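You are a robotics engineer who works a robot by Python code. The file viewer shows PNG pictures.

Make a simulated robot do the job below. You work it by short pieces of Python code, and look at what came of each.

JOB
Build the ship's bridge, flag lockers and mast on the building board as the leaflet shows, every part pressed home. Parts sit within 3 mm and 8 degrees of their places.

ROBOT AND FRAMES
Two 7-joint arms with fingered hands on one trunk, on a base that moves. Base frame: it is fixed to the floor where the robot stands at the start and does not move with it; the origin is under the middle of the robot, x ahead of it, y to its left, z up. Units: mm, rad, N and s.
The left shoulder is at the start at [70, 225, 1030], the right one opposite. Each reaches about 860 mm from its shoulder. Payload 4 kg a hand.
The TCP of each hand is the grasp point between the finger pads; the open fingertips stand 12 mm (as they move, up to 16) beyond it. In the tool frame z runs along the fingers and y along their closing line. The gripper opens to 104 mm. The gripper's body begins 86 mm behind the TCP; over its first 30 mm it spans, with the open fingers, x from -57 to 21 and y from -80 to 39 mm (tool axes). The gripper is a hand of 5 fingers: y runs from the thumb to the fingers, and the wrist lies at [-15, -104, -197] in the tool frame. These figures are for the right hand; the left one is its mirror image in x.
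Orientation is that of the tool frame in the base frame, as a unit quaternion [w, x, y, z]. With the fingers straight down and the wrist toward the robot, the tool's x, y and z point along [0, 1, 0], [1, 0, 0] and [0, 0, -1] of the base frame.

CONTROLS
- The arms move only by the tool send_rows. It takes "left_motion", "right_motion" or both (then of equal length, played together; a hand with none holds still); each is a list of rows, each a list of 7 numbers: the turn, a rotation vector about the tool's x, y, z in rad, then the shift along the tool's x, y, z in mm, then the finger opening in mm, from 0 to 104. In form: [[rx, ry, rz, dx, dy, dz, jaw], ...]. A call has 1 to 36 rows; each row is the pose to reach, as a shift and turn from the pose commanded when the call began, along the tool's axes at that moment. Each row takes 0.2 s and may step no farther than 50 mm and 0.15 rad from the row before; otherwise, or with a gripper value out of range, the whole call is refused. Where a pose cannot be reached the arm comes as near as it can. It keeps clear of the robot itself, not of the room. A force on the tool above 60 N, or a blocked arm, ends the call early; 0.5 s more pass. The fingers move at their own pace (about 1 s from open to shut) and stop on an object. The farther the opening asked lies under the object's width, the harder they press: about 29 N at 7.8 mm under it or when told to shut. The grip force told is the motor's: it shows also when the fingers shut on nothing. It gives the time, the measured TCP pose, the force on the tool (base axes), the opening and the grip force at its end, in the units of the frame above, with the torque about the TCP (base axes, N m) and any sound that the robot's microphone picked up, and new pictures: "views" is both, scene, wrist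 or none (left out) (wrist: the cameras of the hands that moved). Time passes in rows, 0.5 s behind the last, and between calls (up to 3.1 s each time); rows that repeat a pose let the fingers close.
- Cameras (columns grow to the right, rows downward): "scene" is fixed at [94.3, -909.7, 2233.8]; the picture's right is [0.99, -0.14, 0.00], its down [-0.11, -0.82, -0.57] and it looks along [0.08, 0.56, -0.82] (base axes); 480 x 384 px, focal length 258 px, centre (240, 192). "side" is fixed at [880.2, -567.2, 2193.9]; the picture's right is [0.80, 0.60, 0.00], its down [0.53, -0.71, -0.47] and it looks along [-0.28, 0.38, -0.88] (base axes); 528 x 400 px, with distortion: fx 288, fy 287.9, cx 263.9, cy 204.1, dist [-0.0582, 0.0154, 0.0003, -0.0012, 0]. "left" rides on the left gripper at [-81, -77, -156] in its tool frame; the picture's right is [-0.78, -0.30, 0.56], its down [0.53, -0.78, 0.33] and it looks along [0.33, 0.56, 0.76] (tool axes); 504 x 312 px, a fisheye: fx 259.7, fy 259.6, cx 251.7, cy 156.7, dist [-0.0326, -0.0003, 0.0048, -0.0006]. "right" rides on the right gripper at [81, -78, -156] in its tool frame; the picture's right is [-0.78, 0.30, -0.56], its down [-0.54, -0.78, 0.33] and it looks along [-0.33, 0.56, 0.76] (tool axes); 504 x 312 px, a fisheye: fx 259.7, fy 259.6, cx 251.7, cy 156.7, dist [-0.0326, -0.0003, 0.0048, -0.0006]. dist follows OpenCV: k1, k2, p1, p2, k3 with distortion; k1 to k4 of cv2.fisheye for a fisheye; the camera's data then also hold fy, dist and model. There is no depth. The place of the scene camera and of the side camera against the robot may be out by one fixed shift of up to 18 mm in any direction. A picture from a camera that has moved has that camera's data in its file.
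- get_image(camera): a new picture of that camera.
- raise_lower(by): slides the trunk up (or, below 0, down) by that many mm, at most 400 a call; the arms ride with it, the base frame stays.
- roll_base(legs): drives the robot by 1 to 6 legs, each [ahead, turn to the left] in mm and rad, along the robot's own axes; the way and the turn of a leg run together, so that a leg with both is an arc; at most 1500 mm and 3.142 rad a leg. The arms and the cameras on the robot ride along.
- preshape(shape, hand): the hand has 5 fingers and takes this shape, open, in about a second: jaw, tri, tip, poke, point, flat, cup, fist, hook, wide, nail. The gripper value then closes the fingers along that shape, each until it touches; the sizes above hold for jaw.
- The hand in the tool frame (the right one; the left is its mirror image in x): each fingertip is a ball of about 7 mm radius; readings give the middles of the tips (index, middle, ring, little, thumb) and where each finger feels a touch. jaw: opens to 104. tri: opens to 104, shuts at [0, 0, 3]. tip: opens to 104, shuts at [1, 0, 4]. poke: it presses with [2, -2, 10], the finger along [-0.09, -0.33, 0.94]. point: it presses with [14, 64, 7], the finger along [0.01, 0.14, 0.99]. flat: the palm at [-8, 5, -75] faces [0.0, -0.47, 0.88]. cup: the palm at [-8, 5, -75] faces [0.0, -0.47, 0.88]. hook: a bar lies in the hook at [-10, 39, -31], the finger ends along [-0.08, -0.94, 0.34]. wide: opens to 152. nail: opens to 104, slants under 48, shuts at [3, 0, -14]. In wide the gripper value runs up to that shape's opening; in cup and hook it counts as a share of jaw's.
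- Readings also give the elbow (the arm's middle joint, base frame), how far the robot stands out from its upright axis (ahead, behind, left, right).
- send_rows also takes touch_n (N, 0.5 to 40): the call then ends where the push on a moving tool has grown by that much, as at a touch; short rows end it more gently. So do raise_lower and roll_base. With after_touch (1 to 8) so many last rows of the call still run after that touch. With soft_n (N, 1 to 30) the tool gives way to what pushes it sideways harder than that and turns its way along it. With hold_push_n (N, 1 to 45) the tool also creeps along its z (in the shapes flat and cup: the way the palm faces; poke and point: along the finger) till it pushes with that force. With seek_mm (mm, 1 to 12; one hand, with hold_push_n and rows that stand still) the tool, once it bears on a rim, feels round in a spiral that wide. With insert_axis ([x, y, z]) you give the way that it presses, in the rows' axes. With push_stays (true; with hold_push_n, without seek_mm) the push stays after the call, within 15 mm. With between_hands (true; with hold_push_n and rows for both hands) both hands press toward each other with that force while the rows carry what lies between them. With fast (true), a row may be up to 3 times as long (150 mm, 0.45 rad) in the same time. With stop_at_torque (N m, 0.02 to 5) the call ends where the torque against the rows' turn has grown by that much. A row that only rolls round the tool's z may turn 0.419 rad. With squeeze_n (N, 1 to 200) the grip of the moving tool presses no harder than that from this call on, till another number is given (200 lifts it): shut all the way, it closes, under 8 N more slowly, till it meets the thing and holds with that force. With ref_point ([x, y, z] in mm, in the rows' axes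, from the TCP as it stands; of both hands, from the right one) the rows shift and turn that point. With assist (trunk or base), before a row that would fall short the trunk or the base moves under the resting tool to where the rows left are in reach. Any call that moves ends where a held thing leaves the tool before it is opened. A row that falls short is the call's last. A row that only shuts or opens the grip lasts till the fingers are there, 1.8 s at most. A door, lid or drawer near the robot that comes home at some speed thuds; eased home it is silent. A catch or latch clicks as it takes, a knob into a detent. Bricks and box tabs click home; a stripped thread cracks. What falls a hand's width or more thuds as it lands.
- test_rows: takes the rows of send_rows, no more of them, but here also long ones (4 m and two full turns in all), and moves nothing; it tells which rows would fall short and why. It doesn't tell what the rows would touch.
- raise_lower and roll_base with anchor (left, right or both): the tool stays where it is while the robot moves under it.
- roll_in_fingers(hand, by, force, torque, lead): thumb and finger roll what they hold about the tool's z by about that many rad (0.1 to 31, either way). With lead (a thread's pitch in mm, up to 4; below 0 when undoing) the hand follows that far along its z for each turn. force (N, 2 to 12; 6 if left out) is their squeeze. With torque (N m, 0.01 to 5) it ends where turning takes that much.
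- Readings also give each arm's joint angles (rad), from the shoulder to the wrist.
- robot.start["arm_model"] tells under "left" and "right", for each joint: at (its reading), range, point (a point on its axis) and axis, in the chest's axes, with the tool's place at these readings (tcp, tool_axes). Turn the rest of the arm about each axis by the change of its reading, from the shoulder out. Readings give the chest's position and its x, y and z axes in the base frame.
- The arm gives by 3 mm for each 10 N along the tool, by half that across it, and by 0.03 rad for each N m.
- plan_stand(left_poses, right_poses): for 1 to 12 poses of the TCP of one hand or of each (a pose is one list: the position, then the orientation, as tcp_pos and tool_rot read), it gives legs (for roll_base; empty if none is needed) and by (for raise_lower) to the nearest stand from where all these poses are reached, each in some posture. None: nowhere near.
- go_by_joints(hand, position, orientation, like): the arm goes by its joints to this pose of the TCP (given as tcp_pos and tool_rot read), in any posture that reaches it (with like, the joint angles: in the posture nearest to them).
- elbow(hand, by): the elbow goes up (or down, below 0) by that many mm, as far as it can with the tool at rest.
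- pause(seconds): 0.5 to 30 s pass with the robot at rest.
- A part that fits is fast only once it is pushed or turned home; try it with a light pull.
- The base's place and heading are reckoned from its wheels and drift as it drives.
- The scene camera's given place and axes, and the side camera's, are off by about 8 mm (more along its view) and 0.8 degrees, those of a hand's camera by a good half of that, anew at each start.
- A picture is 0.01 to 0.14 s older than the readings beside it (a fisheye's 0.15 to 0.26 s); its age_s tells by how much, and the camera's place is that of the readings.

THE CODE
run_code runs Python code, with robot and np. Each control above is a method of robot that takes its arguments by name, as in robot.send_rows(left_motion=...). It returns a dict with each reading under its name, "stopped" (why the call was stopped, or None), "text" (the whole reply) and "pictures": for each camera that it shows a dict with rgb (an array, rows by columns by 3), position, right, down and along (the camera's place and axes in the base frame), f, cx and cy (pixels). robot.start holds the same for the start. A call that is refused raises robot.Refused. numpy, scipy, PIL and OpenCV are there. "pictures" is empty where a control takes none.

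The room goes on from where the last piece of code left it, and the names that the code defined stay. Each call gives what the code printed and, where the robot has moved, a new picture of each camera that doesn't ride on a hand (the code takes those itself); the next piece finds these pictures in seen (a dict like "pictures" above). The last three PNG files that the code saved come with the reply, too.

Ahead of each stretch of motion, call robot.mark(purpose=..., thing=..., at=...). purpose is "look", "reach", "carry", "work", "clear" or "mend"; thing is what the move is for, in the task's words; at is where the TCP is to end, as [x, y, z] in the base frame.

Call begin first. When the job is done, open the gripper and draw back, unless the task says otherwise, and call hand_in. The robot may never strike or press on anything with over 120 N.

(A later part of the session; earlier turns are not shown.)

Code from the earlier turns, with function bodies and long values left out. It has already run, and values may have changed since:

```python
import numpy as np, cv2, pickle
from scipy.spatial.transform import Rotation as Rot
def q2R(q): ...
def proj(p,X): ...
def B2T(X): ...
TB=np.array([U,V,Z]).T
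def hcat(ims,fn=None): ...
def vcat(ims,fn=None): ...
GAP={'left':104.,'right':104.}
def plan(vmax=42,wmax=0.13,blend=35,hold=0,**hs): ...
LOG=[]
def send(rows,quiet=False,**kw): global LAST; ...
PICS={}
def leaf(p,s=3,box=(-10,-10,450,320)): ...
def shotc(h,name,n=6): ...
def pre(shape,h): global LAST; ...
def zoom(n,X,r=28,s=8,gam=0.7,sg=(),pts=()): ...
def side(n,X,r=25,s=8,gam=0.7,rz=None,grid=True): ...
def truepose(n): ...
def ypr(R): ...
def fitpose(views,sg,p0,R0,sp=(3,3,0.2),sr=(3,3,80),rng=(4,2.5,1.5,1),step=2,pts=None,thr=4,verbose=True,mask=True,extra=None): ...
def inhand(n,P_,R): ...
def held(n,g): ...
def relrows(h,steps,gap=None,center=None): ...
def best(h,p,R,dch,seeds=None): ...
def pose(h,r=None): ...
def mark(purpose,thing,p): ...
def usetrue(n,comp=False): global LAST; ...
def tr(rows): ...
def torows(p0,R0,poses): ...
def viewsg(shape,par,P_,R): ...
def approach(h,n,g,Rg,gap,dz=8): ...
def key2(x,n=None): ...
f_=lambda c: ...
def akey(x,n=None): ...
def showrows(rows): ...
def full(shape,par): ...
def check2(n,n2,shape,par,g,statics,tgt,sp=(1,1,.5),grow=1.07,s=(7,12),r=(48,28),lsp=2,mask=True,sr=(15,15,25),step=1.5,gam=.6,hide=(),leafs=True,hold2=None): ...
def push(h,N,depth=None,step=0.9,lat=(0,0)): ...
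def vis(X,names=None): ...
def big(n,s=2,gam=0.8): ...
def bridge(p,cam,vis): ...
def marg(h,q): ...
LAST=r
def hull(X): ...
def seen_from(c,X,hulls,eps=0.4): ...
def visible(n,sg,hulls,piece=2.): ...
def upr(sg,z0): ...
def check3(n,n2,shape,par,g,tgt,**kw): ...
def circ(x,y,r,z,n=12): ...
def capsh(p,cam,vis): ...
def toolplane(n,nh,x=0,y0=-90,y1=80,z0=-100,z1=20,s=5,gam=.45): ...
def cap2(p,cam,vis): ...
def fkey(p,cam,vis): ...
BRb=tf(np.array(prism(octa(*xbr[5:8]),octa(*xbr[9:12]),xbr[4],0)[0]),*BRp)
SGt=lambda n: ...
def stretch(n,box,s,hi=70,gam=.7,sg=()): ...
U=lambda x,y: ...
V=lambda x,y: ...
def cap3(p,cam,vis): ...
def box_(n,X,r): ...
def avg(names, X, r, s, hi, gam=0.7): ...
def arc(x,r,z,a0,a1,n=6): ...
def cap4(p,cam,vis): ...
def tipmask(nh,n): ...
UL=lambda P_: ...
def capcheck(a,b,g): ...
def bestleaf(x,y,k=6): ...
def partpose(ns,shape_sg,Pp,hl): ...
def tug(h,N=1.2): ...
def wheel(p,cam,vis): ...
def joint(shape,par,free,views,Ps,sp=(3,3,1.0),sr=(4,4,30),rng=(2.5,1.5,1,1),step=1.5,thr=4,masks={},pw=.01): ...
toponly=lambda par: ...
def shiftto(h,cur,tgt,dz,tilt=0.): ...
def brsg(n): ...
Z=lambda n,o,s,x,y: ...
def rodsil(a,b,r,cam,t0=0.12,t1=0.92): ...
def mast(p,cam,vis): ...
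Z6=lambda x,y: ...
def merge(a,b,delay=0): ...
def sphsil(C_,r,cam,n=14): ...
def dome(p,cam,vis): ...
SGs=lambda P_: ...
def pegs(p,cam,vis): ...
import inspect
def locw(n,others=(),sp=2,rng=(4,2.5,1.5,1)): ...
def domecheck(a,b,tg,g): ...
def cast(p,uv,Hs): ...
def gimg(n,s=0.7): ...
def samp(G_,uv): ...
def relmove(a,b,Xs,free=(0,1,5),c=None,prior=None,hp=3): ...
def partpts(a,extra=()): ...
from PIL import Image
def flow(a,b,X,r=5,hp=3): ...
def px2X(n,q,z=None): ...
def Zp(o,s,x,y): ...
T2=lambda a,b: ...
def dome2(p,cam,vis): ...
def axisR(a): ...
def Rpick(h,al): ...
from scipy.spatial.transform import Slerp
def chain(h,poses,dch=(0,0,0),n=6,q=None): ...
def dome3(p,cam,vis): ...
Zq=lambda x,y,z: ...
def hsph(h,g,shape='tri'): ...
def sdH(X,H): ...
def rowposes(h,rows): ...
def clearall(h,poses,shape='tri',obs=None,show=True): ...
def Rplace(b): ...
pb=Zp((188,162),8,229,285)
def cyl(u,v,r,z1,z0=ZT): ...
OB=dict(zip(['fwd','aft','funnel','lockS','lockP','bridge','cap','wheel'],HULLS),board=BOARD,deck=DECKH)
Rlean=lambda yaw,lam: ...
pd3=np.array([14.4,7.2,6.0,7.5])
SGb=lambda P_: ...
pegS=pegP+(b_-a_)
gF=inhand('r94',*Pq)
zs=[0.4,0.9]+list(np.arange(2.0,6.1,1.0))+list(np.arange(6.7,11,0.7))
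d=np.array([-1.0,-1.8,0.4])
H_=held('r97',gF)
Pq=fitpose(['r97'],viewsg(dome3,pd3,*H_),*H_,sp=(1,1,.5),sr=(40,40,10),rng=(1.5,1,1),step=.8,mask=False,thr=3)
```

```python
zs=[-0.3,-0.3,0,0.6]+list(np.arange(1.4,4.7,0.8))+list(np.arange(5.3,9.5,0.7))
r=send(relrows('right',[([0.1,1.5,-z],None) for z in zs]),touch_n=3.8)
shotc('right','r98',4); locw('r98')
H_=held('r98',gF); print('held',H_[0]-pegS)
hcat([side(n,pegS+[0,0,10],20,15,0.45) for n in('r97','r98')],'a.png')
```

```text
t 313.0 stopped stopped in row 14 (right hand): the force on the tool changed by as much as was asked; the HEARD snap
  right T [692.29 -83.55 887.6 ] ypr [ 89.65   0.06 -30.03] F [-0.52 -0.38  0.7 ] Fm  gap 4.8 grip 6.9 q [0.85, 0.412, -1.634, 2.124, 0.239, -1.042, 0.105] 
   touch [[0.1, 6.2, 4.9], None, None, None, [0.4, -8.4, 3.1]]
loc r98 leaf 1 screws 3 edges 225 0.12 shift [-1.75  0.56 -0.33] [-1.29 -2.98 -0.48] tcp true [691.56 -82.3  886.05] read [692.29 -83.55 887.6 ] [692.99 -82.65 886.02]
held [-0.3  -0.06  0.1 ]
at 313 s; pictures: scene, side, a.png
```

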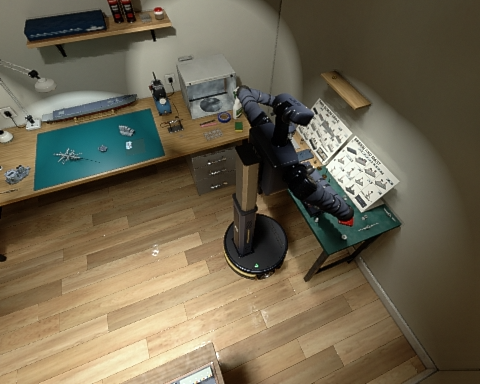

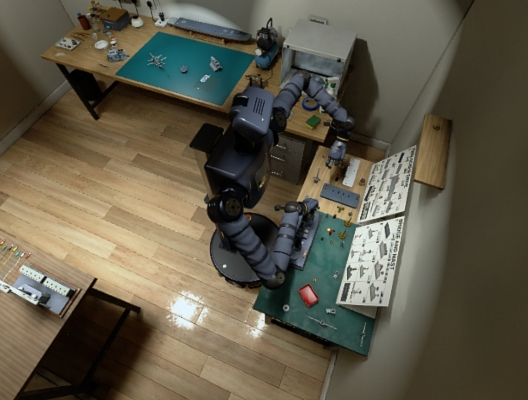

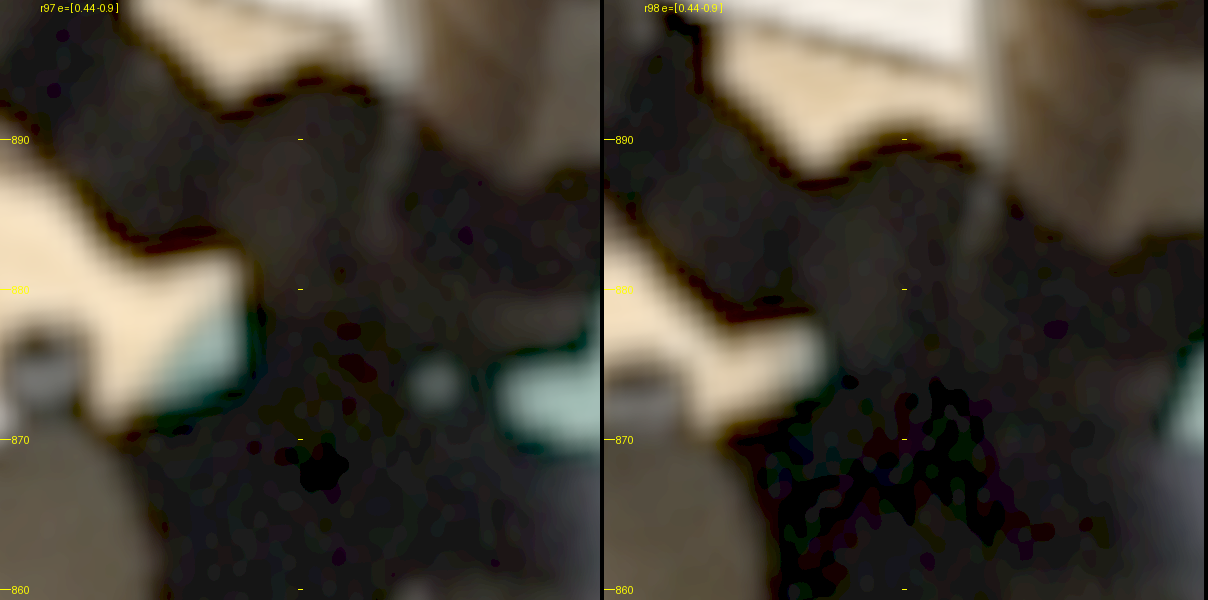

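```python
import json
def lg(i,h):
    d={l.split(': ')[0]:l.split(': ',1)[1] for l in LOG[i].split('\n') if ': ' in l}
    try:
        p=B2T(np.array(json.loads(d[h+'_tcp_pos']))); R=TB.T@q2R(json.loads(d[h+'_tool_rot']))
        print(i,d['time'],np.round(p,1),np.round(ypr(R)),'F',np.round(TB.T@json.loads(d[h+'_contact_force']),1),'gap',d[h+'_finger_gap'],d[h+'_grip_force'],d.get('heard',''),d.get(h+'_touch','')[:90])
    except Exception as e: print(i,'?',e)
for i in range(15,21): lg(i,'right')
print()
for i in list(range(65,82))+list(range(97,106))+list(range(108,119)): lg(i,'left')
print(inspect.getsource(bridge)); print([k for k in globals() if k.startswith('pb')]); print(pb if 'pb' in globals() else None)
```

```text
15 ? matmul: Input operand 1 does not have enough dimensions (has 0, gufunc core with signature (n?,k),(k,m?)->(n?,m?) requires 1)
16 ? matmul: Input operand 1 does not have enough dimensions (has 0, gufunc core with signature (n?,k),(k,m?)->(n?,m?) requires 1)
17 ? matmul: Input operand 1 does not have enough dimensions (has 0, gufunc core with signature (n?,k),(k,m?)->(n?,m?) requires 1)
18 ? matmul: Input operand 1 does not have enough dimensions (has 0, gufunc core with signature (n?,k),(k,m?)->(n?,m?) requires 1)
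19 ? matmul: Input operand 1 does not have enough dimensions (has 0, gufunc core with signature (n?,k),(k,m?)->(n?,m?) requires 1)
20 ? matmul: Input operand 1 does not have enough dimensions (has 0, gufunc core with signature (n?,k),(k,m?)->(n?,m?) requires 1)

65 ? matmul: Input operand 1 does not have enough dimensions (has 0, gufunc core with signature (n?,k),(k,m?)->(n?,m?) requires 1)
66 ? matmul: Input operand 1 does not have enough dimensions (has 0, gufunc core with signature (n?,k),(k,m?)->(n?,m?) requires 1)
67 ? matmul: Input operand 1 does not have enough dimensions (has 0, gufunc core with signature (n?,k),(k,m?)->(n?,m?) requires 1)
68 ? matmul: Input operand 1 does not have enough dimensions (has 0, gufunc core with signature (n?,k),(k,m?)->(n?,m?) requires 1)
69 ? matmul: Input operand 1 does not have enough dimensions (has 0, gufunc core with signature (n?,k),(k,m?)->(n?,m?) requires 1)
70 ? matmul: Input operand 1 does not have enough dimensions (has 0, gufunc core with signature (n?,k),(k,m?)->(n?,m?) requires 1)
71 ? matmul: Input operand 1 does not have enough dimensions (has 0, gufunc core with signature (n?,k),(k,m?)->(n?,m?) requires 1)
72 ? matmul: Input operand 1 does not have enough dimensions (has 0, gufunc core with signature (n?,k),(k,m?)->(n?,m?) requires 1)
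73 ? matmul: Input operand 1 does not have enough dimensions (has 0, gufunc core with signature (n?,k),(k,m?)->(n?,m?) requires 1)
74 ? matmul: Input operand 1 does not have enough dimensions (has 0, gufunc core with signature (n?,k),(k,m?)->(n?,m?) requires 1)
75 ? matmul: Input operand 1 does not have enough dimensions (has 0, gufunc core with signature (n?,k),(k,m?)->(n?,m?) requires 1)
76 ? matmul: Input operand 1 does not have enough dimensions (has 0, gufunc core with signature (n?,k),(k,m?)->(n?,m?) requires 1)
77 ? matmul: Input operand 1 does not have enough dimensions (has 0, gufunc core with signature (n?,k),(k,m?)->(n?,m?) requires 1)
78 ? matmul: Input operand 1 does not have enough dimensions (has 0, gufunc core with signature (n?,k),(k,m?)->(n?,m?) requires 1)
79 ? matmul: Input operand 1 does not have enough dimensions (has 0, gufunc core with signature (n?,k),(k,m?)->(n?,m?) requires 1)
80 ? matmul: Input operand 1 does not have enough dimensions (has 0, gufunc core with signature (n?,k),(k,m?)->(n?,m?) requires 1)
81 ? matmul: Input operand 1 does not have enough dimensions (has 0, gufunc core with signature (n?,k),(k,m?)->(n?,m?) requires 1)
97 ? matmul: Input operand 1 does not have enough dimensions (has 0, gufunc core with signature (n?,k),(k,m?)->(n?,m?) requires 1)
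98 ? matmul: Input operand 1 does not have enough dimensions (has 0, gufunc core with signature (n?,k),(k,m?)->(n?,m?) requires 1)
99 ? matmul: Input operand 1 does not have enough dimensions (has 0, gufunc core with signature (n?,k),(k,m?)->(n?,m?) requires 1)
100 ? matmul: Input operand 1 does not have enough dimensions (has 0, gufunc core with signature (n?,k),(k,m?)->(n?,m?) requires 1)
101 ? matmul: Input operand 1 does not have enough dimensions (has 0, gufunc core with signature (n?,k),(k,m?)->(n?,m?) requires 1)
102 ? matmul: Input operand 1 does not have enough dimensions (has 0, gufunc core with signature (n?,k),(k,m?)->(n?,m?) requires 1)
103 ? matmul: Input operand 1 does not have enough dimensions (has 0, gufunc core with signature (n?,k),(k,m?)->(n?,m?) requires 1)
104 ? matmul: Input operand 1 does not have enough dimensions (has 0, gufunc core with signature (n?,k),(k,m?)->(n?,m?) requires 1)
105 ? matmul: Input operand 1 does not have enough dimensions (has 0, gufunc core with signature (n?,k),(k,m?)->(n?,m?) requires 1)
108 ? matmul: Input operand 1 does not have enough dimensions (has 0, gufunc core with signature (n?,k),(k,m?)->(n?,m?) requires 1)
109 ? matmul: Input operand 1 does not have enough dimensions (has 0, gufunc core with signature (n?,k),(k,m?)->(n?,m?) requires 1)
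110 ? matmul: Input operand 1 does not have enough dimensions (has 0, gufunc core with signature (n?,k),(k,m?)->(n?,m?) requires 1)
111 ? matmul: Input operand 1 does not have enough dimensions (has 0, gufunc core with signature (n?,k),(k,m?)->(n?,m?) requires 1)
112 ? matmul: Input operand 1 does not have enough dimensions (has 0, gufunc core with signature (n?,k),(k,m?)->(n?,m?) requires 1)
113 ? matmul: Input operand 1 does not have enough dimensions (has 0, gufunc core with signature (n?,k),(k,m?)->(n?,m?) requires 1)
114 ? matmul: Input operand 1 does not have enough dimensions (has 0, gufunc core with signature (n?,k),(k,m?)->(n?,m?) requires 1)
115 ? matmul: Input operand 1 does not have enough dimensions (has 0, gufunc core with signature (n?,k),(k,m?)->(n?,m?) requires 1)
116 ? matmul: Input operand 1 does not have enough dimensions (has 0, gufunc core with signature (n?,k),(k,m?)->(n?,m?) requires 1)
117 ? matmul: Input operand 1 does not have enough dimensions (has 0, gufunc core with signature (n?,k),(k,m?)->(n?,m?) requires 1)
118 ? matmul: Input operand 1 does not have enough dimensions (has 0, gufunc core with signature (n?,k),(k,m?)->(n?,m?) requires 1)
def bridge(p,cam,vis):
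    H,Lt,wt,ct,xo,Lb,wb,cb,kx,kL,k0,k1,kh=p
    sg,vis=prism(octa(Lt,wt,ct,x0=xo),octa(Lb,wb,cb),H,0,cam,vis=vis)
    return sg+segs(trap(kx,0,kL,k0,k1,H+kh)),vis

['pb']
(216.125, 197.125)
at 313 s; pictures: none, as the robot has not moved
```

```python
def lg(i,h):
    d={l.split(': ')[0]:l.split(': ',1)[1] for l in LOG[i].split('\n') if ': ' in l}
    r_={k:json.loads(d[k]) for k in(h+'_tcp_pos',h+'_tool_rot')}
    p=np.array(B2T(np.array(r_[h+'_tcp_pos']))); R=TB.T@q2R(np.array(r_[h+'_tool_rot']))
    print(i,d['time'],np.round(p,1),np.round(ypr(R)),'F',np.round(TB.T@np.array(json.loads(d[h+'_contact_force'])),1),'gap',d[h+'_finger_gap'],d[h+'_grip_force'],d.get('heard',''))
print(type(TB),np.shape(TB))
try:
    lg(17,'right')
except Exception as e:
    import traceback; traceback.print_exc()
print(np.array(BRb).reshape(-1,3).round(1).tolist())
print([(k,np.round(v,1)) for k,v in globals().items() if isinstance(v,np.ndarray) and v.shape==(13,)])
```

```text
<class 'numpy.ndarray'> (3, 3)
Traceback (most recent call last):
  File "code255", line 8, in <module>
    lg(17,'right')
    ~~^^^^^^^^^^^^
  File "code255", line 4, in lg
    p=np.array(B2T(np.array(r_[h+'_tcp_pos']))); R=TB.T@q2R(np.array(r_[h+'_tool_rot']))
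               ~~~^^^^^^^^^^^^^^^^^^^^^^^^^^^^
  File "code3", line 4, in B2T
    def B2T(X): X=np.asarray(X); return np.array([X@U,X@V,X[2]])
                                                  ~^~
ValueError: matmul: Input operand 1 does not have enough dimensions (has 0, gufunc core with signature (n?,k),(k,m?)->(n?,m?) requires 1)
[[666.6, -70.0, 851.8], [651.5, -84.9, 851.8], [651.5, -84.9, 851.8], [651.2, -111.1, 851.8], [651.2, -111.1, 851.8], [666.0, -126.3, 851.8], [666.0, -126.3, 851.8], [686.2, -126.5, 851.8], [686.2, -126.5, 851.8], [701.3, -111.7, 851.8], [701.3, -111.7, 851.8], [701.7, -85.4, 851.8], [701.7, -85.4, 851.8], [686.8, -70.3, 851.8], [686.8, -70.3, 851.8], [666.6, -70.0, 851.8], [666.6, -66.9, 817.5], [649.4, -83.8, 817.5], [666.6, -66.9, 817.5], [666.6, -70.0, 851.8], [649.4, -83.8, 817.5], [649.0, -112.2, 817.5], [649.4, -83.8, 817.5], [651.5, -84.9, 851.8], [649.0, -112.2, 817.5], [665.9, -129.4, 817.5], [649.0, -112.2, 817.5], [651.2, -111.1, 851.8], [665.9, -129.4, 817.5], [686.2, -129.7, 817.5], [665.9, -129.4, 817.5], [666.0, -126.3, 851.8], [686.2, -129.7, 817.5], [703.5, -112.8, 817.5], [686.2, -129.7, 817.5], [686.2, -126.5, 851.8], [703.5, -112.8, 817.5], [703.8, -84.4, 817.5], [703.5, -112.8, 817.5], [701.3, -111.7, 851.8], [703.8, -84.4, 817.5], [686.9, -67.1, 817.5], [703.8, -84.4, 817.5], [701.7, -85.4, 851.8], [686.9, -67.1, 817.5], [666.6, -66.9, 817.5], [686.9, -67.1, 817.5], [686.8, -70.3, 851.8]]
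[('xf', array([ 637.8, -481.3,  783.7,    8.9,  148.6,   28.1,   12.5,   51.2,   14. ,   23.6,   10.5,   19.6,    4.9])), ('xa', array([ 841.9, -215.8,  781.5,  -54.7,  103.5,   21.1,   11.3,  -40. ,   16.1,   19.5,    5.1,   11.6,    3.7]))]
at 313 s; pictures: none, as the robot has not moved
```

```python
def lg(i,h):
    d={l.split(': ')[0]:l.split(': ',1)[1] for l in LOG[i].split('\n') if ': ' in l}
    r_={k:json.loads(d[k]) for k in(h+'_tcp_pos',h+'_tool_rot')}
    p=TB.T@np.array(r_[h+'_tcp_pos']); R=TB.T@q2R(np.array(r_[h+'_tool_rot']))
    print(i,d['time'],np.round(p,1),np.round(ypr(R)),'F',np.round(TB.T@np.array(json.loads(d[h+'_contact_force'])),1),'gap',d[h+'_finger_gap'],d[h+'_grip_force'],d.get('heard',''))
for i in range(16,21): lg(i,'right')
print()
for i in list(range(65,82))+list(range(97,106))+list(range(108,119)): lg(i,'left')
```

```text
16 46.5 [ 629.7 -265.5  812. ] [-0. -0. -1.] F [ 1.1 -0.1  0.2] gap 8.9 14.8 
17 48.6 [ 629.3 -263.5  806. ] [-1. -0. -1.] F [0.1 0.8 0.8] gap 8.7 15.2 snap
18 49.4 [ 629.3 -264.   810. ] [-1. -0. -1.] F [-0.3  0.2  1.2] gap 8.3 14.8 pop
19 51.9 [ 629.9 -264.4  805.8] [-1. -0. -1.] F [ 0.  -1.1  0.3] gap 8.2 15.2 snap
20 52.8 [ 630.1 -264.   805.5] [-1. -1. -0.] F [-1.7 -1.9  9.8] gap 8.2 15.0 

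65 147.5 [ 672.2 -245.8  852.8] [178.   0.   0.] F [0.7 0.4 0.1] gap 24.3 18.2 
66 149.2 [ 672.9 -247.2  846.6] [178.   0.   1.] F [ 2.4 -1.9 -0.6] gap 24.3 18.0 snap
67 150.2 [ 672.4 -247.7  845.3] [178.   0.   1.] F [3.5 0.8 9.5] gap 24.2 18.3 
68 150.9 [ 672.3 -247.9  845.6] [178.   0.   1.] F [3.8 1.8 6.7] gap 24.5 17.9 
69 151.9 [ 671.3 -248.1  848.5] [178.   0.   1.] F [0.3 0.1 0.6] gap 24.4 17.9 pop
70 154.8 [ 672.9 -246.1  845.9] [178.  -0.   1.] F [0.3 1.1 0.8] gap 24.4 18.2 
71 157.0 [ 672.9 -245.9  845.7] [178.  -0.   1.] F [-0.1  0.5  2.3] gap 24.4 17.4 
72 157.8 [ 672.2 -247.7  847.1] [178.  -0.   1.] F [ 0.8  0.5 -0.2] gap 23.7 18.0 
73 159.5 [ 672.9 -247.   854.4] [178.  -0.   1.] F [ 0.4  0.1 -0.3] gap 23.6 17.3 
74 162.0 [ 671.8 -245.9  846.4] [178.  -0.   1.] F [0.5 0.9 1.7] gap 23.9 18.0 
75 163.3 [ 672.7 -245.9  845. ] [178.  -0.   1.] F [ 3.5  1.7 17.6] gap 25.3 17.8 
76 164.4 [ 671.8 -247.3  845.2] [178.  -0.   1.] F [1.4 3.  1.1] gap 24.8 17.7 
77 165.3 [ 672.8 -247.4  847.6] [178.  -0.   1.] F [1.4 2.1 0.3] gap 24.6 18.1 
78 167.4 [ 672.6 -247.4  843.4] [177.  -0.   2.] F [ 3.1  5.6 27. ] gap 26.9 18.2 
79 170.1 [ 670.8 -270.   814.5] [179.  -0.  -0.] F [ 0.  -0.7  0.3] gap 48.5 0.0 
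80 171.5 [ 675.3 -267.9  812.7] [179.  -0.  -0.] F [ 1.8 -0.3  3.7] gap 37.4 19.7 snap
81 172.9 [ 674.6 -268.2  810.9] [179.   0.   0.] F [ 0.9  1.4 16.9] gap 37.5 20.1 
97 211.1 [ 673.9 -251.   881.4] [-179.   -4.   -1.] F [-0.2  0.8 -0.2] gap 9.6 13.0 
98 213.1 [ 673.7 -249.7  875. ] [-179.   -6.   -2.] F [-0.5 -0.6  0.3] gap 9.7 13.5 snap
99 213.9 [ 673.3 -248.   878. ] [-179.   -6.   -2.] F [ 0.5 -0.1 -0.4] gap 9.7 13.4 pop
100 217.3 [ 673.8 -246.3  846.8] [179.   0.   0.] F [-1.  -0.7  0.7] gap 45.5 0.1 
101 218.9 [ 672.8 -246.2  844.7] [179.   0.   0.] F [-0.2  0.1  0.6] gap 25.4 17.8 
102 220.2 [ 674.3 -244.7  853.7] [179.   0.   0.] F [-0.8 -0.8 -0.3] gap 24.7 18.0 
103 221.8 [ 673.2 -246.   850.6] [179.  -0.   1.] F [ 0.5 -0.4  0.3] gap 24.7 17.4 
104 224.1 [ 672.9 -246.4  844.7] [179.  -0.   1.] F [-1.4 -3.7  1.4] gap 23.9 18.0 snap
105 225.0 [ 673.  -246.3  844.9] [179.  -0.   1.] F [-1.5 -3.  -1.4] gap 23.8 18.0 
108 236.4 [679.3 -99.2 879.1] [-91.   0.   0.] F [ 0.3 -1.3 -0.6] gap 48.6 18.0 
109 237.5 [679.4 -98.9 868.6] [-91.   0.   0.] F [-1.   0.6 -0.3] gap 48.6 18.6 
110 239.1 [679.5 -99.3 867.4] [-91.   0.   0.] F [0.1 0.2 1. ] gap 48.5 17.9 snap
111 240.0 [680.4 -98.8 867. ] [-91.   0.   0.] F [-1.6 -1.   0. ] gap 48.5 17.9 pop
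112 241.5 [680.3 -97.6 874. ] [-91.   0.   0.] F [ 0.2  0.7 -0.2] gap 48.4 18.4 
113 243.5 [680.1 -98.6 867.3] [-91.   0.   0.] F [-0.4  0.9  1.4] gap 48.0 18.0 
114 248.6 [676.1 -99.  840.7] [-0. -0.  0.] F [0.2 0.9 7.1] gap 66.5 0.1 
115 249.7 [677.5 -98.6 841.9] [-0.  0. 11.] F [ 0.3 -0.6  0.1] gap 63.3 0.1 
116 251.0 [677.2 -98.4 841.7] [-0.  0. 11.] F [-0.3  0.5  0.6] gap 46.6 16.0 
117 252.2 [678.9 -98.2 840.3] [-0.  0. 11.] F [-0.3  0.5  0.8] gap 45.3 16.8 snap
118 257.1 [691.6 217.7 937.1] [-93.   0.  -0.] F [-0.4 -0.2  0.2] gap 30.0 0.0
at 313 s; pictures: none, as the robot has not moved
```

```python
OB['domeS']=cyl(694.3,-83.7,7.3,891.5,869)
def sdball(X,c,r): return np.linalg.norm(X-c,axis=1)-r
for lam in(6,11,16):
  for dv in(0,-4):
    Rb=Rlean(-0.77,lam); gb=np.array([676.4,-98.3+dv,838.5])-Rb@[0,0,3.5]
    out=[]
    for g in(66,50):
        S2=hsph('right',g); X=gb+S2[:,:3]@Rb.T
        out.append([round(float((f-S2[:,3]).min()),1) for f in(sdball(X,np.array([658.3,-83.6,884]),7.3),sdball(X,np.array([694.3,-83.7,884]),7.3),sdH(X,OB['wheel']),sdH(X,OB['key']))])
    print(lam,dv,out,best('right',gb,Rb,(0,0,0))[1:])
```

```text
6 0 [[7.8, 15.5, 3.1, 1.5], [5.9, 12.9, -0.3, 1.5]] (np.float64(0.0), np.float64(0.0), array([ 409.35, -336.35,  941.18]), np.float64(0.32))
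6 -4 [[8.9, 15.7, 3.1, 3.9], [7.0, 13.0, -0.3, 3.9]] (np.float64(0.0), np.float64(0.0), array([ 406.98, -338.62,  940.82]), np.float64(0.32))
11 0 [[6.6, 15.8, 4.9, -2.1], [4.6, 13.2, -0.3, -2.1]] (np.float64(0.0), np.float64(0.0), array([ 408.76, -319.86,  943.86]), np.float64(0.27))
11 -4 [[7.0, 15.5, 4.9, 1.7], [5.1, 12.8, -0.3, 1.7]] (np.float64(0.0), np.float64(0.0), array([ 417.04, -328.67,  942.6 ]), np.float64(0.29))
16 0 [[6.1, 14.2, 4.3, -0.9], [4.1, 14.1, -0.3, -0.9]] (np.float64(0.0), np.float64(0.0), array([ 408.18, -304.26,  947.19]), np.float64(0.22))
16 -4 [[5.8, 15.8, 4.3, -0.9], [3.8, 13.2, -0.4, -0.9]] (np.float64(0.0), np.float64(0.0), array([ 405.82, -306.48,  946.63]), np.float64(0.22))
at 313 s; pictures: none, as the robot has not moved
```

```python
Rb=Rlean(-0.77,7); gb=np.array([676.4,-100.8,839.3])-Rb@[0,0,3.5]
p0,R0=usetrue('r98'); Rm=Slerp([0,1],Rot.from_matrix([R0,Rb])); GAP['right']=24
rows=plan(right=[(p0+[0,0,32],Rm(0.03).as_matrix(),24),(gb+[4,4,84],Rm(0.6).as_matrix(),50),(gb+[0,0,76],Rb,66)],hold=1,blend=12,vmax=30)
rows['right_motion']=[[0,0,0,0,0,0,24]]*2+rows['right_motion']
clearall('right',rowposes('right',rows),'tip',obs=OB); assert tr(rows)
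mark('mend','bridge',gb)
r=send(rows); r=pre('tri','right')
shotc('right','r99',4); shotc('left','l84',4); locw('r99'); locw('l84',['r99'])
hcat([big('r99',2),zoom('l84',np.array([676,-90,880.]),40,8,0.6)],'a.png')
```

```text
true r98 [691.56 -82.3  886.05] [ 89.76   0.11 -30.26]
[692. -82. 886.] [ 0.5  -0.   -0.86] 24 (1, 'key', [0, -21, 3])
[692. -82. 886.] [ 0.5  -0.   -0.86] 24 (1, 'key', [0, -21, 3])
[692. -82. 902.] [ 0.5  -0.01 -0.87] 24 (3, 'domeS', [0, -21, 3])
[691. -83. 918.] [ 0.49 -0.03 -0.87] 25 (15, 'domeS', [0, -22, 3])
[690. -85. 920.] [ 0.46 -0.07 -0.89] 29 (16, 'domeS', [0, -23, 3])
[688. -87. 921.] [ 0.43 -0.1  -0.9 ] 32 (16, 'domeS', [0, -25, 3])
[686. -89. 922.] [ 0.39 -0.12 -0.91] 36 (17, 'domeP', [0, -27, 3])
[685. -91. 923.] [ 0.35 -0.15 -0.92] 39 (18, 'domeP', [0, -29, 3])
[684. -92. 924.] [ 0.31 -0.16 -0.94] 43 (19, 'domeP', [0, -30, 3])
[682. -94. 926.] [ 0.27 -0.17 -0.95] 46 (19, 'domeP', [0, -32, 3])
[681. -96. 927.] [ 0.23 -0.18 -0.96] 50 (21, 'domeP', [0, -34, 3])
[680. -97. 925.] [ 0.18 -0.18 -0.97] 53 (19, 'domeP', [0, -35, 3])
[679. -98. 924.] [ 0.14 -0.18 -0.97] 56 (18, 'domeP', [0, -37, 3])
[678. -99. 922.] [ 0.09 -0.17 -0.98] 59 (17, 'domeP', [0, -39, 3])
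[677. -99. 921.] [ 0.05 -0.15 -0.99] 62 (16, 'domeP', [0, -40, 3])
[ 677. -100.  919.] [ 0.02 -0.13 -0.99] 65 (16, 'domeP', [0, -41, 3])
[ 676. -100.  919.] [-0.   -0.12 -0.99] 66 (15, 'domeP', [0, -42, 3])
[ 676. -100.  919.] [-0.   -0.12 -0.99] 66 (15, 'domeP', [0, -42, 3])
18 rows; every row is in reach
t 317.8 stopped  
  right T [ 678.12 -101.36  918.6 ] ypr [-0.54 -0.17 -6.97] F [-0.88  0.96  0.7 ] Fm  gap 66.4 grip 0.1 q [0.304, -0.044, -1.183, 2.04, -0.415, -2.005, 0.935] 
   touch None
None 100.5 [[9.2, 57.9, 3.2], [-9.3, 54.8, 5.1], [-25.2, -6.7, -55.6], [-36.9, -7.8, -61.8], [0.1, -58.8, 2.2]]
loc r99 leaf 24 screws 4 edges 233 0.15 shift [-0.73  0.62  0.07] [0.51 0.33 0.75] tcp true [ 677.55 -101.17  918.59] read [ 677.94 -100.89  918.6 ] [ 678.26 -101.92  918.61]
loc l84 leaf 4 screws 4 edges 117 0.14 shift [-1.04  0.22  0.07] [ 2.44 -0.63 -0.61] tcp true [691.24 217.33 937.87] read [692.17 217.72 936.9 ] [692.22 216.75 937.97]
at 319 s; pictures: scene, side, a.png
```

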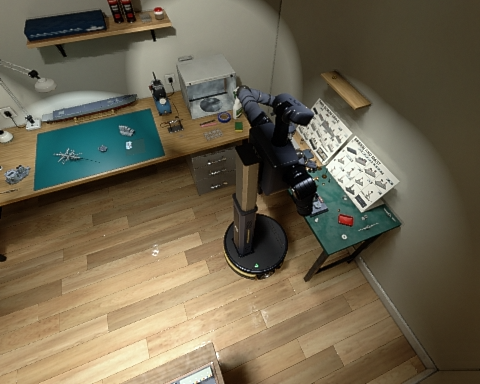

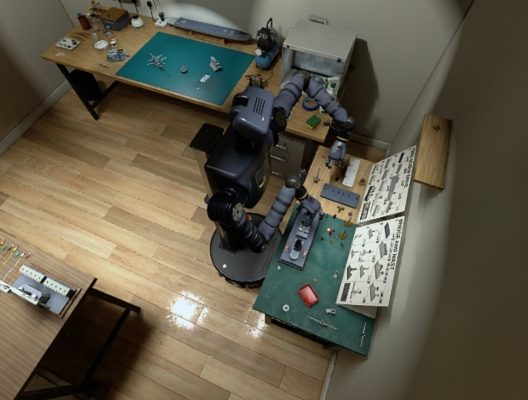

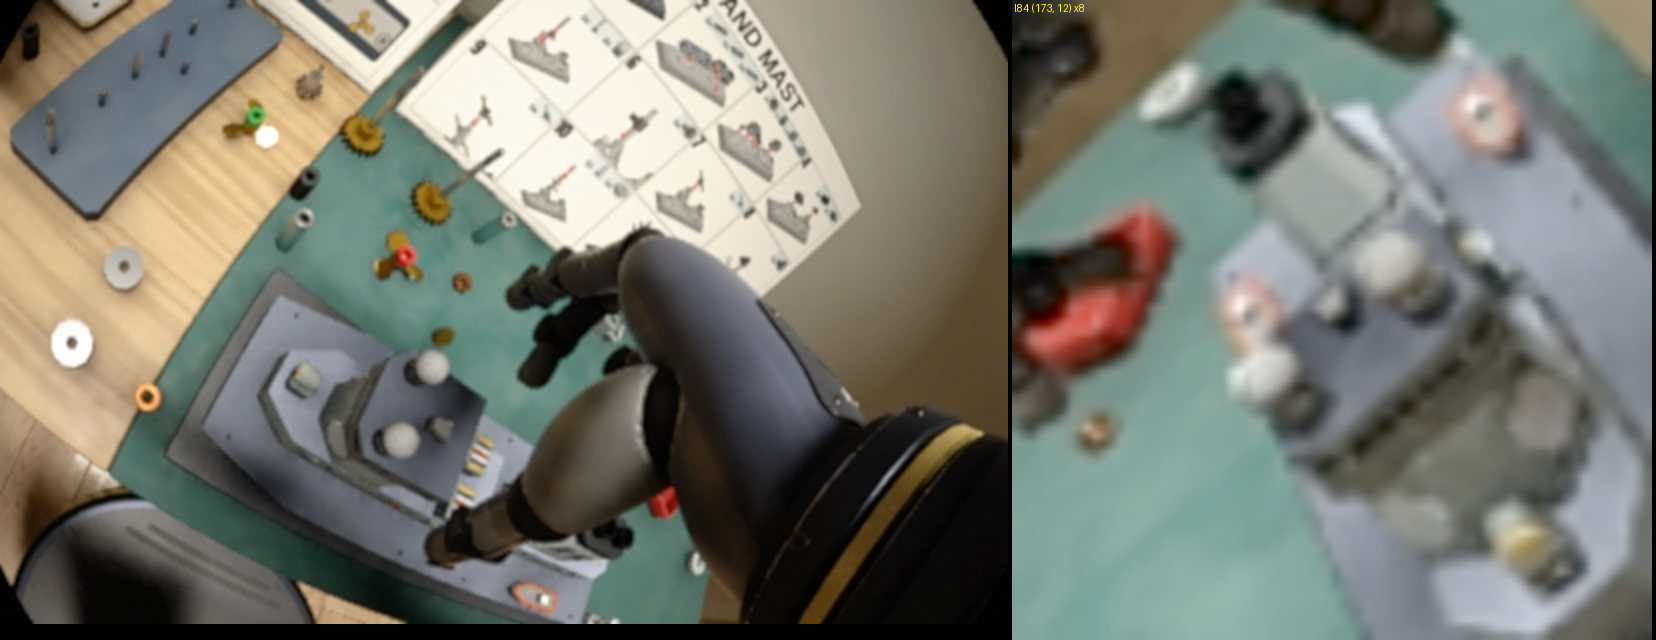

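```python
p0,R0=usetrue('r99'); GAP['right']=70
r=send({'right_motion':torows(p0,R0,[(gb+[0,0,z],Rb,g) for z,g in((68,88),(52,74),(34,70),(20,70),(14,70))])})
p1,R1=pose('right')
r=send(relrows('right',[([0,0,-z],None) for z in(4,8,11,13,14,14,14)]),touch_n=2.5)
shotc('right','r100',4); shotc('left','l85',4); locw('r100'); locw('l85',['r100'])
print(gb-truepose('r100')[0],LAST['right_fingertips'])
hcat([zoom('r100',np.array([676,-98,855.]),70,5,0.6),zoom('l85',np.array([676,-98,860.]),44,8,0.5)],'a.png')
```

```text
true r99 [ 677.55 -101.17  918.59] [-0.4  -0.23 -7.01]
t 320.2 stopped  
  right T [ 676.82 -100.07  858.2 ] ypr [-0.88  0.21 -6.84] F [ 0.06  0.61 -0.6 ] Fm  gap 68.1 grip 0.0 q [0.253, 0.024, -1.22, 1.927, -0.408, -1.841, 1.049] 
   touch None
t 321.8 stopped  
  right T [ 675.86 -101.68  843.6 ] ypr [-0.89  0.3  -6.91] F [-0.29  0.08  0.5 ] Fm [0.19 0.31 0.28] gap 70.8 grip 0.0 q [0.241, 0.033, -1.222, 1.895, -0.412, -1.801, 1.068] 
   touch None
loc r100 leaf 23 screws 4 edges 224 0.13 shift [-0.97  0.71 -0.04] [-0.96 -1.34 -0.58] tcp true [ 675.8  -101.18  842.58] read [ 675.86 -101.68  843.6 ] [ 676.63 -101.72  842.42]
loc l85 leaf 4 screws 2 edges 58 0.12 shift [-1.09  0.3  -0.52] [ 1.45 -0.92 -0.51] tcp true [691.27 217.27 937.4 ] read [692.17 217.72 937.  ] [692.25 216.76 937.96]
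[0.61 0.81 0.19] [[8.7, 42.3, 4.5], [-8.9, 42.1, 3.7], [-25.5, -7.2, -54.6], [-35.6, -8.1, -60.9], [0.4, -41.5, 3.3]]
at 322 s; pictures: scene, side, a.png
```

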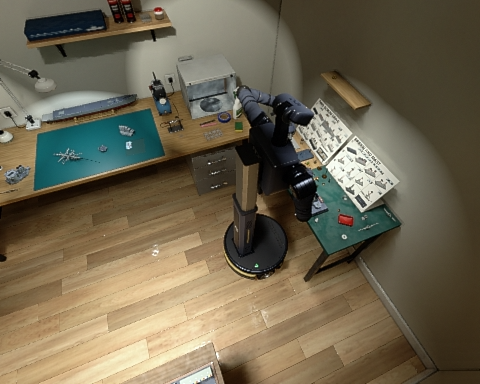

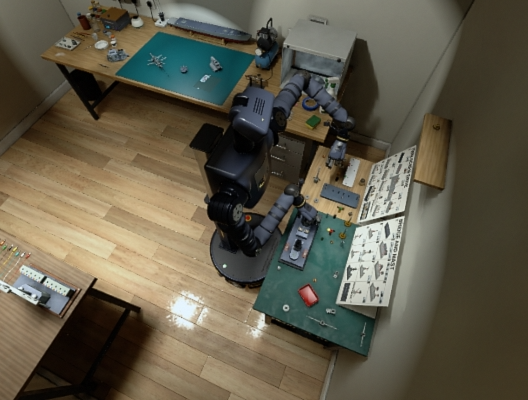

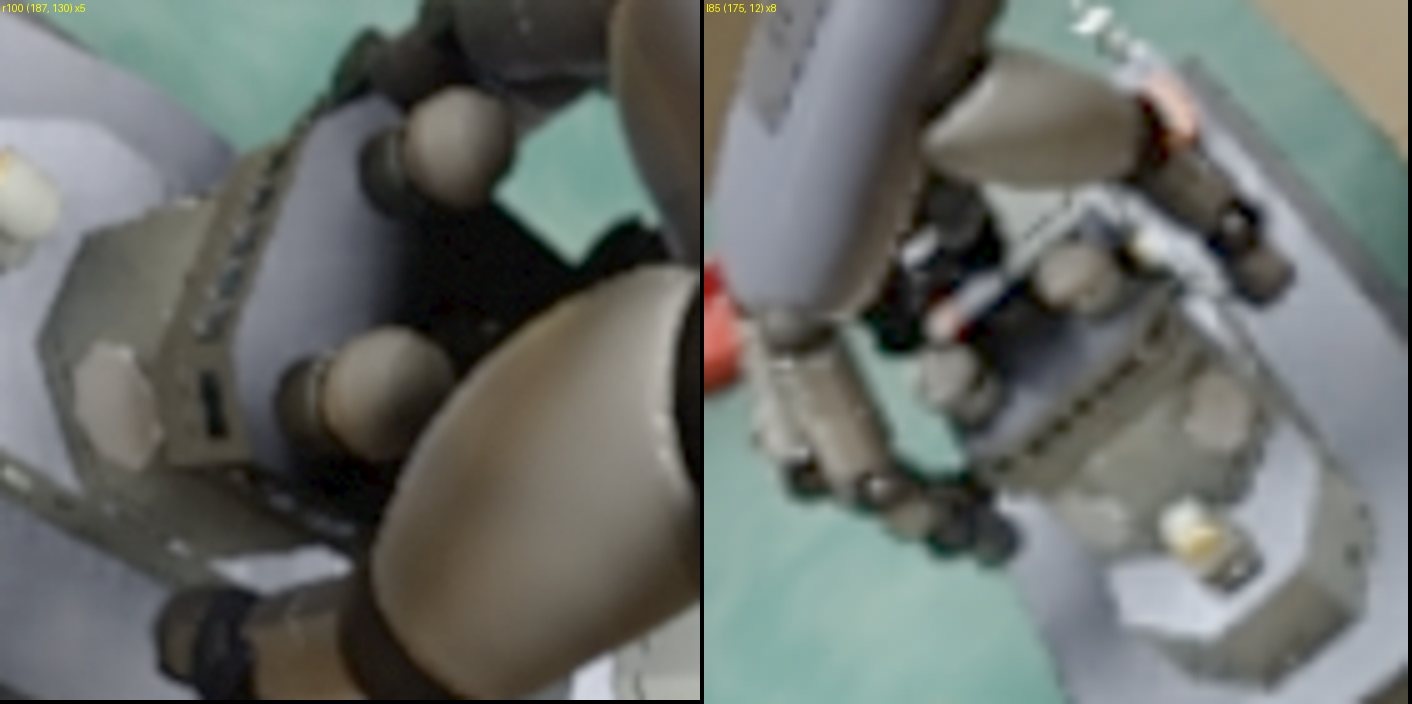

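```python
r=send(relrows('right',[([0,0,0],None,0)]*3),squeeze_n=10); GAP['right']=0
r=send(relrows('right',[([0,0,z],None) for z in(.6,1.2,2,3,4,4.5,4.5)]),touch_n=3)
shotc('right','r101',4); locw('r101')
for k,(q,z) in {'screw':((677,-30,793.4),0),'lamp':((677,-50.3,838),0),'domeP':((658.3,-83.6,886),0),'domeS':((694.3,-83.7,886),0),'bridge corner':((666.6,-67,818),0)}.items():
    X=np.array(q,float); print(k,np.round(flow('r100','r101',X,r=8)[0],2),'4 mm up would be',np.round(proj(PICS['r101'],X+[0,0,4])-proj(PICS['r101'],X),2))
hcat([zoom(n,np.array([676,-85,845.]),60,6,0.6) for n in('r100','r101')],'a.png')
```

```text
t 323.6 stopped  
  right T [ 676.42 -101.52  843.5 ] ypr [-0.88  0.21 -6.84] F [ 1.29  0.17 -0.4 ] Fm [ 0.85 -0.04  0.18] gap 47.7 grip 9.9 q [0.241, 0.033, -1.222, 1.895, -0.412, -1.799, 1.068] 
   touch [[8.9, 27.0, 4.2], [-8.7, 25.7, 4.2], None, None, [-0.5, -24.8, 3.2]]
t 325.2 stopped  
  right T [ 676.01 -100.37  847.2 ] ypr [-0.97  0.2  -6.84] F [ 2.69 -0.01 -2.3 ] Fm  gap 47.1 grip 9.8 q [0.244, 0.028, -1.222, 1.901, -0.415, -1.81, 1.063] 
   touch [[9.2, 26.4, 4.3], [-9.2, 26.0, 3.7], None, None, [0.2, -24.5, 2.8]]
loc r101 leaf 24 screws 4 edges 222 0.11 shift [-0.79 -0.41 -0.95] [-0.57  0.21 -0.23] tcp true [ 676.27 -100.28  845.77] read [ 676.01 -100.37  847.2 ] [677.12 -99.76 846.67]
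screw [ 1.11 -2.27] 4 mm up would be [ 1.47 -1.06]
lamp [-0.09 -0.18] 4 mm up would be [ 2.62 -1.23]
domeP [ 1.46 -0.58] 4 mm up would be [ 4.71 -0.79]
domeS [ 3.08 -1.69] 4 mm up would be [ 4.42 -1.55]
bridge corner [ 1.36 -0.28] 4 mm up would be [ 2.37 -0.65]
at 325 s; pictures: scene, side, a.png
```

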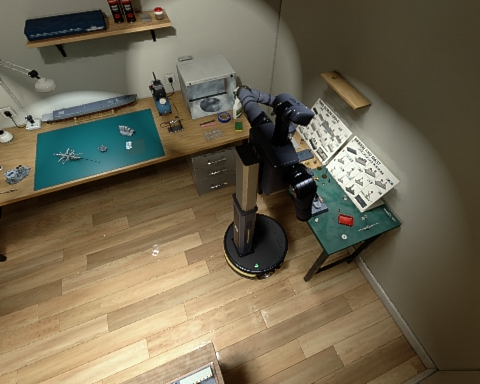

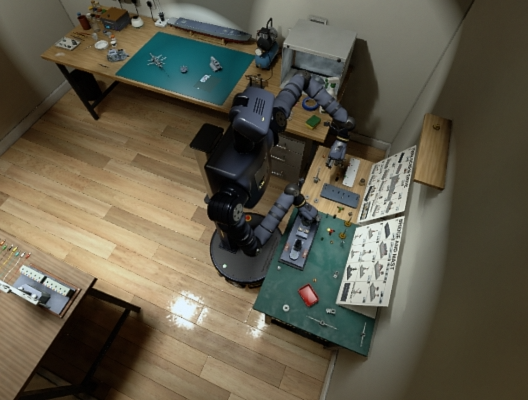

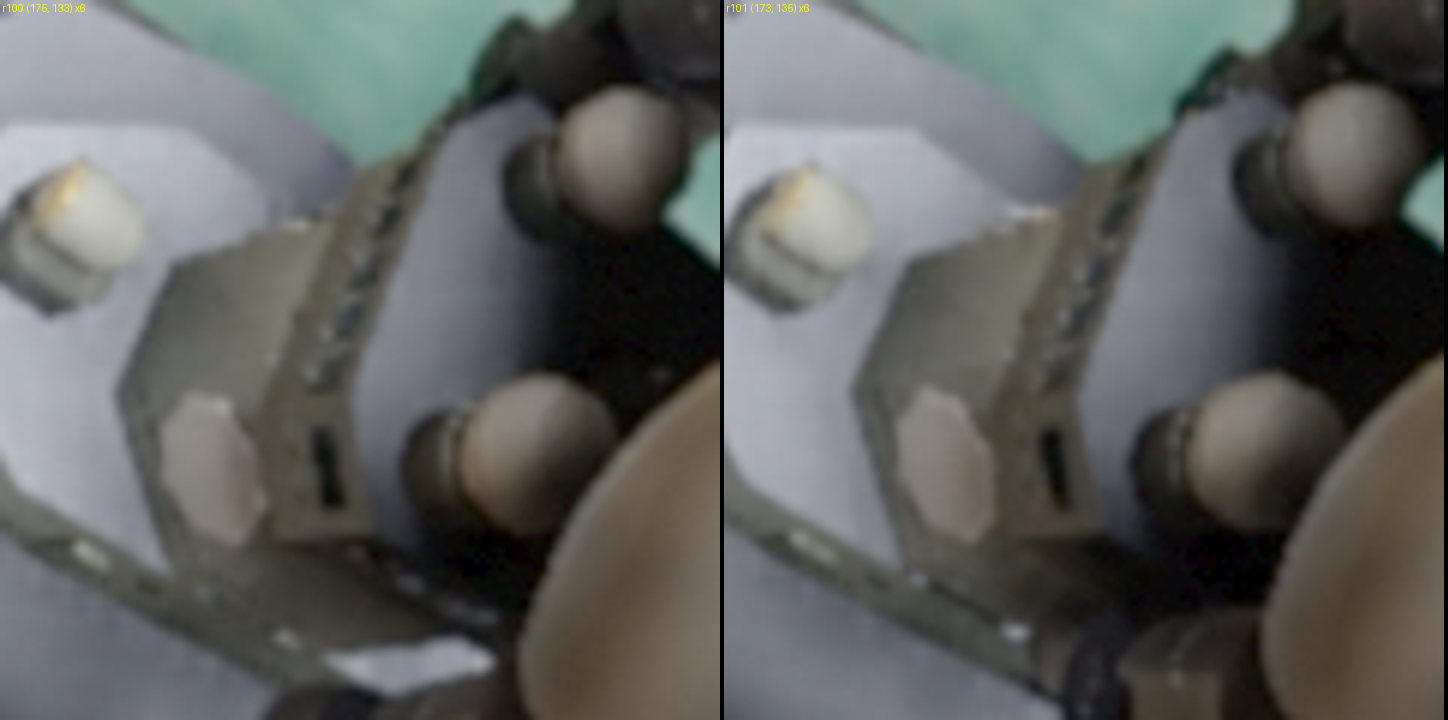

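```python
zs=list(np.arange(0.8,8.5,0.7))
r=send(relrows('right',[([0.9,-0.3,-z],None) for z in zs]),touch_n=7)
```

```text
t 328.4 stopped stopped in row 12 (right hand): the force on the tool changed by as much as was asked; the HEARD snap
  right T [ 676.52 -100.4   843.1 ] ypr [-0.98  0.24 -7.16] F [1.55 2.27 1.8 ] Fm  gap 46.7 grip 9.7 q [0.255, 0.035, -1.229, 1.89, -0.401, -1.806, 1.075] 
   touch [[9.0, 26.0, 3.1], [-8.6, 25.5, 4.2], None, None, [0.0, -26.7, 2.3]]
at 328 s; pictures: scene, side
```

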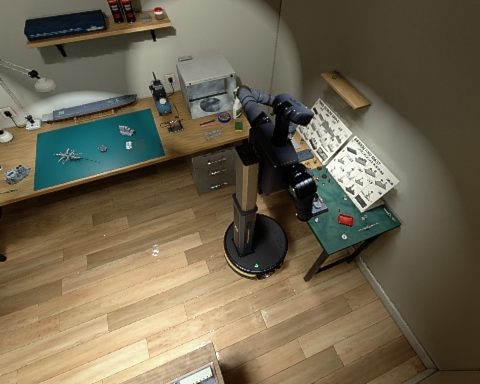

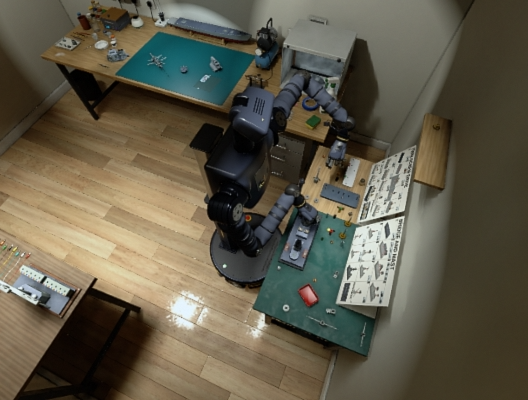

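```python
REM=dict(platA=(900,-288,772),platB=(930,-475,772),lyard=(895,-538,770),syard=(1090,-522,770),disc=(720,-537,765),topm=(620,-368,785))
for k,X in REM.items(): print(k,[(a,b) for a,b,c in vis(np.array(X,float))[:12]])
```

```text
platA [('l4', 271), ('r34', 368), ('r35', 368), ('l20', 370), ('l19', 371), ('r33', 373), ('l18', 375), ('r32', 395), ('l63', 396), ('l43', 402), ('l44', 402), ('l42', 409)]
platB [('r16', 247), ('l6', 381), ('r43', 393), ('r49', 393), ('r51', 393), ('r52', 393), ('r53', 393), ('r41', 394), ('r42', 394), ('r44', 394), ('r45', 394), ('r46', 394)]
lyard [('r23', 268), ('r22', 300), ('r4', 406), ('r3', 425), ('r2', 450), ('r1', 555), ('l60', 653), ('l62', 653), ('l59', 655), ('l61', 657), ('l58', 658), ('r0', 668)]
syard [('r28', 209), ('r27', 247), ('l6', 515), ('l5', 530), ('r4', 578), ('r64', 582), ('r65', 582), ('r66', 582), ('r67', 582), ('r68', 582), ('r69', 582), ('r70', 582)]
disc [('r23', 187), ('r22', 229), ('r20', 293), ('r21', 293), ('r43', 293), ('r51', 293), ('r52', 293), ('r53', 293), ('r41', 294), ('r42', 294), ('r44', 294), ('r45', 294)]
topm [('r34', 157), ('r35', 157), ('r33', 166), ('r4', 176), ('l20', 190), ('l19', 193), ('l18', 202), ('r32', 206), ('r3', 215), ('r19', 263), ('r20', 263), ('r21', 263)]
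at 328 s; pictures: none, as the robot has not moved
```

```python
def zz(n,k,r_,px=380,gam=0.8):
    X=np.array(REM[k],float); d=np.linalg.norm(PICS[n]['position']-X); rp=max(8,int(r_*260/d)); return zoom(n,X,rp,max(2,int(px/2/rp)),gam)
vcat([hcat([zz(n,'platA',35) for n in('l4','r34','l20','l63')]),hcat([zz(n,'platB',35) for n in('r16','l6','r43','r23')]),hcat([zz('r23','lyard',70),zz('r22','lyard',70),zz('r28','syard',60),zz('r27','syard',60)]),hcat([zz('r23','disc',25),zz('r22','disc',25),zz('r34','topm',45),zz('l20','topm',45)])],'a.png')
Image.fromarray(leaf(PICS['l4'],5,(200,90,240,220))).save('b.png')
Image.fromarray(leaf(PICS['r16'],5,(200,90,240,220))).save('c.png')
```

```text
at 328 s; pictures: a.png, b.png, c.png
```

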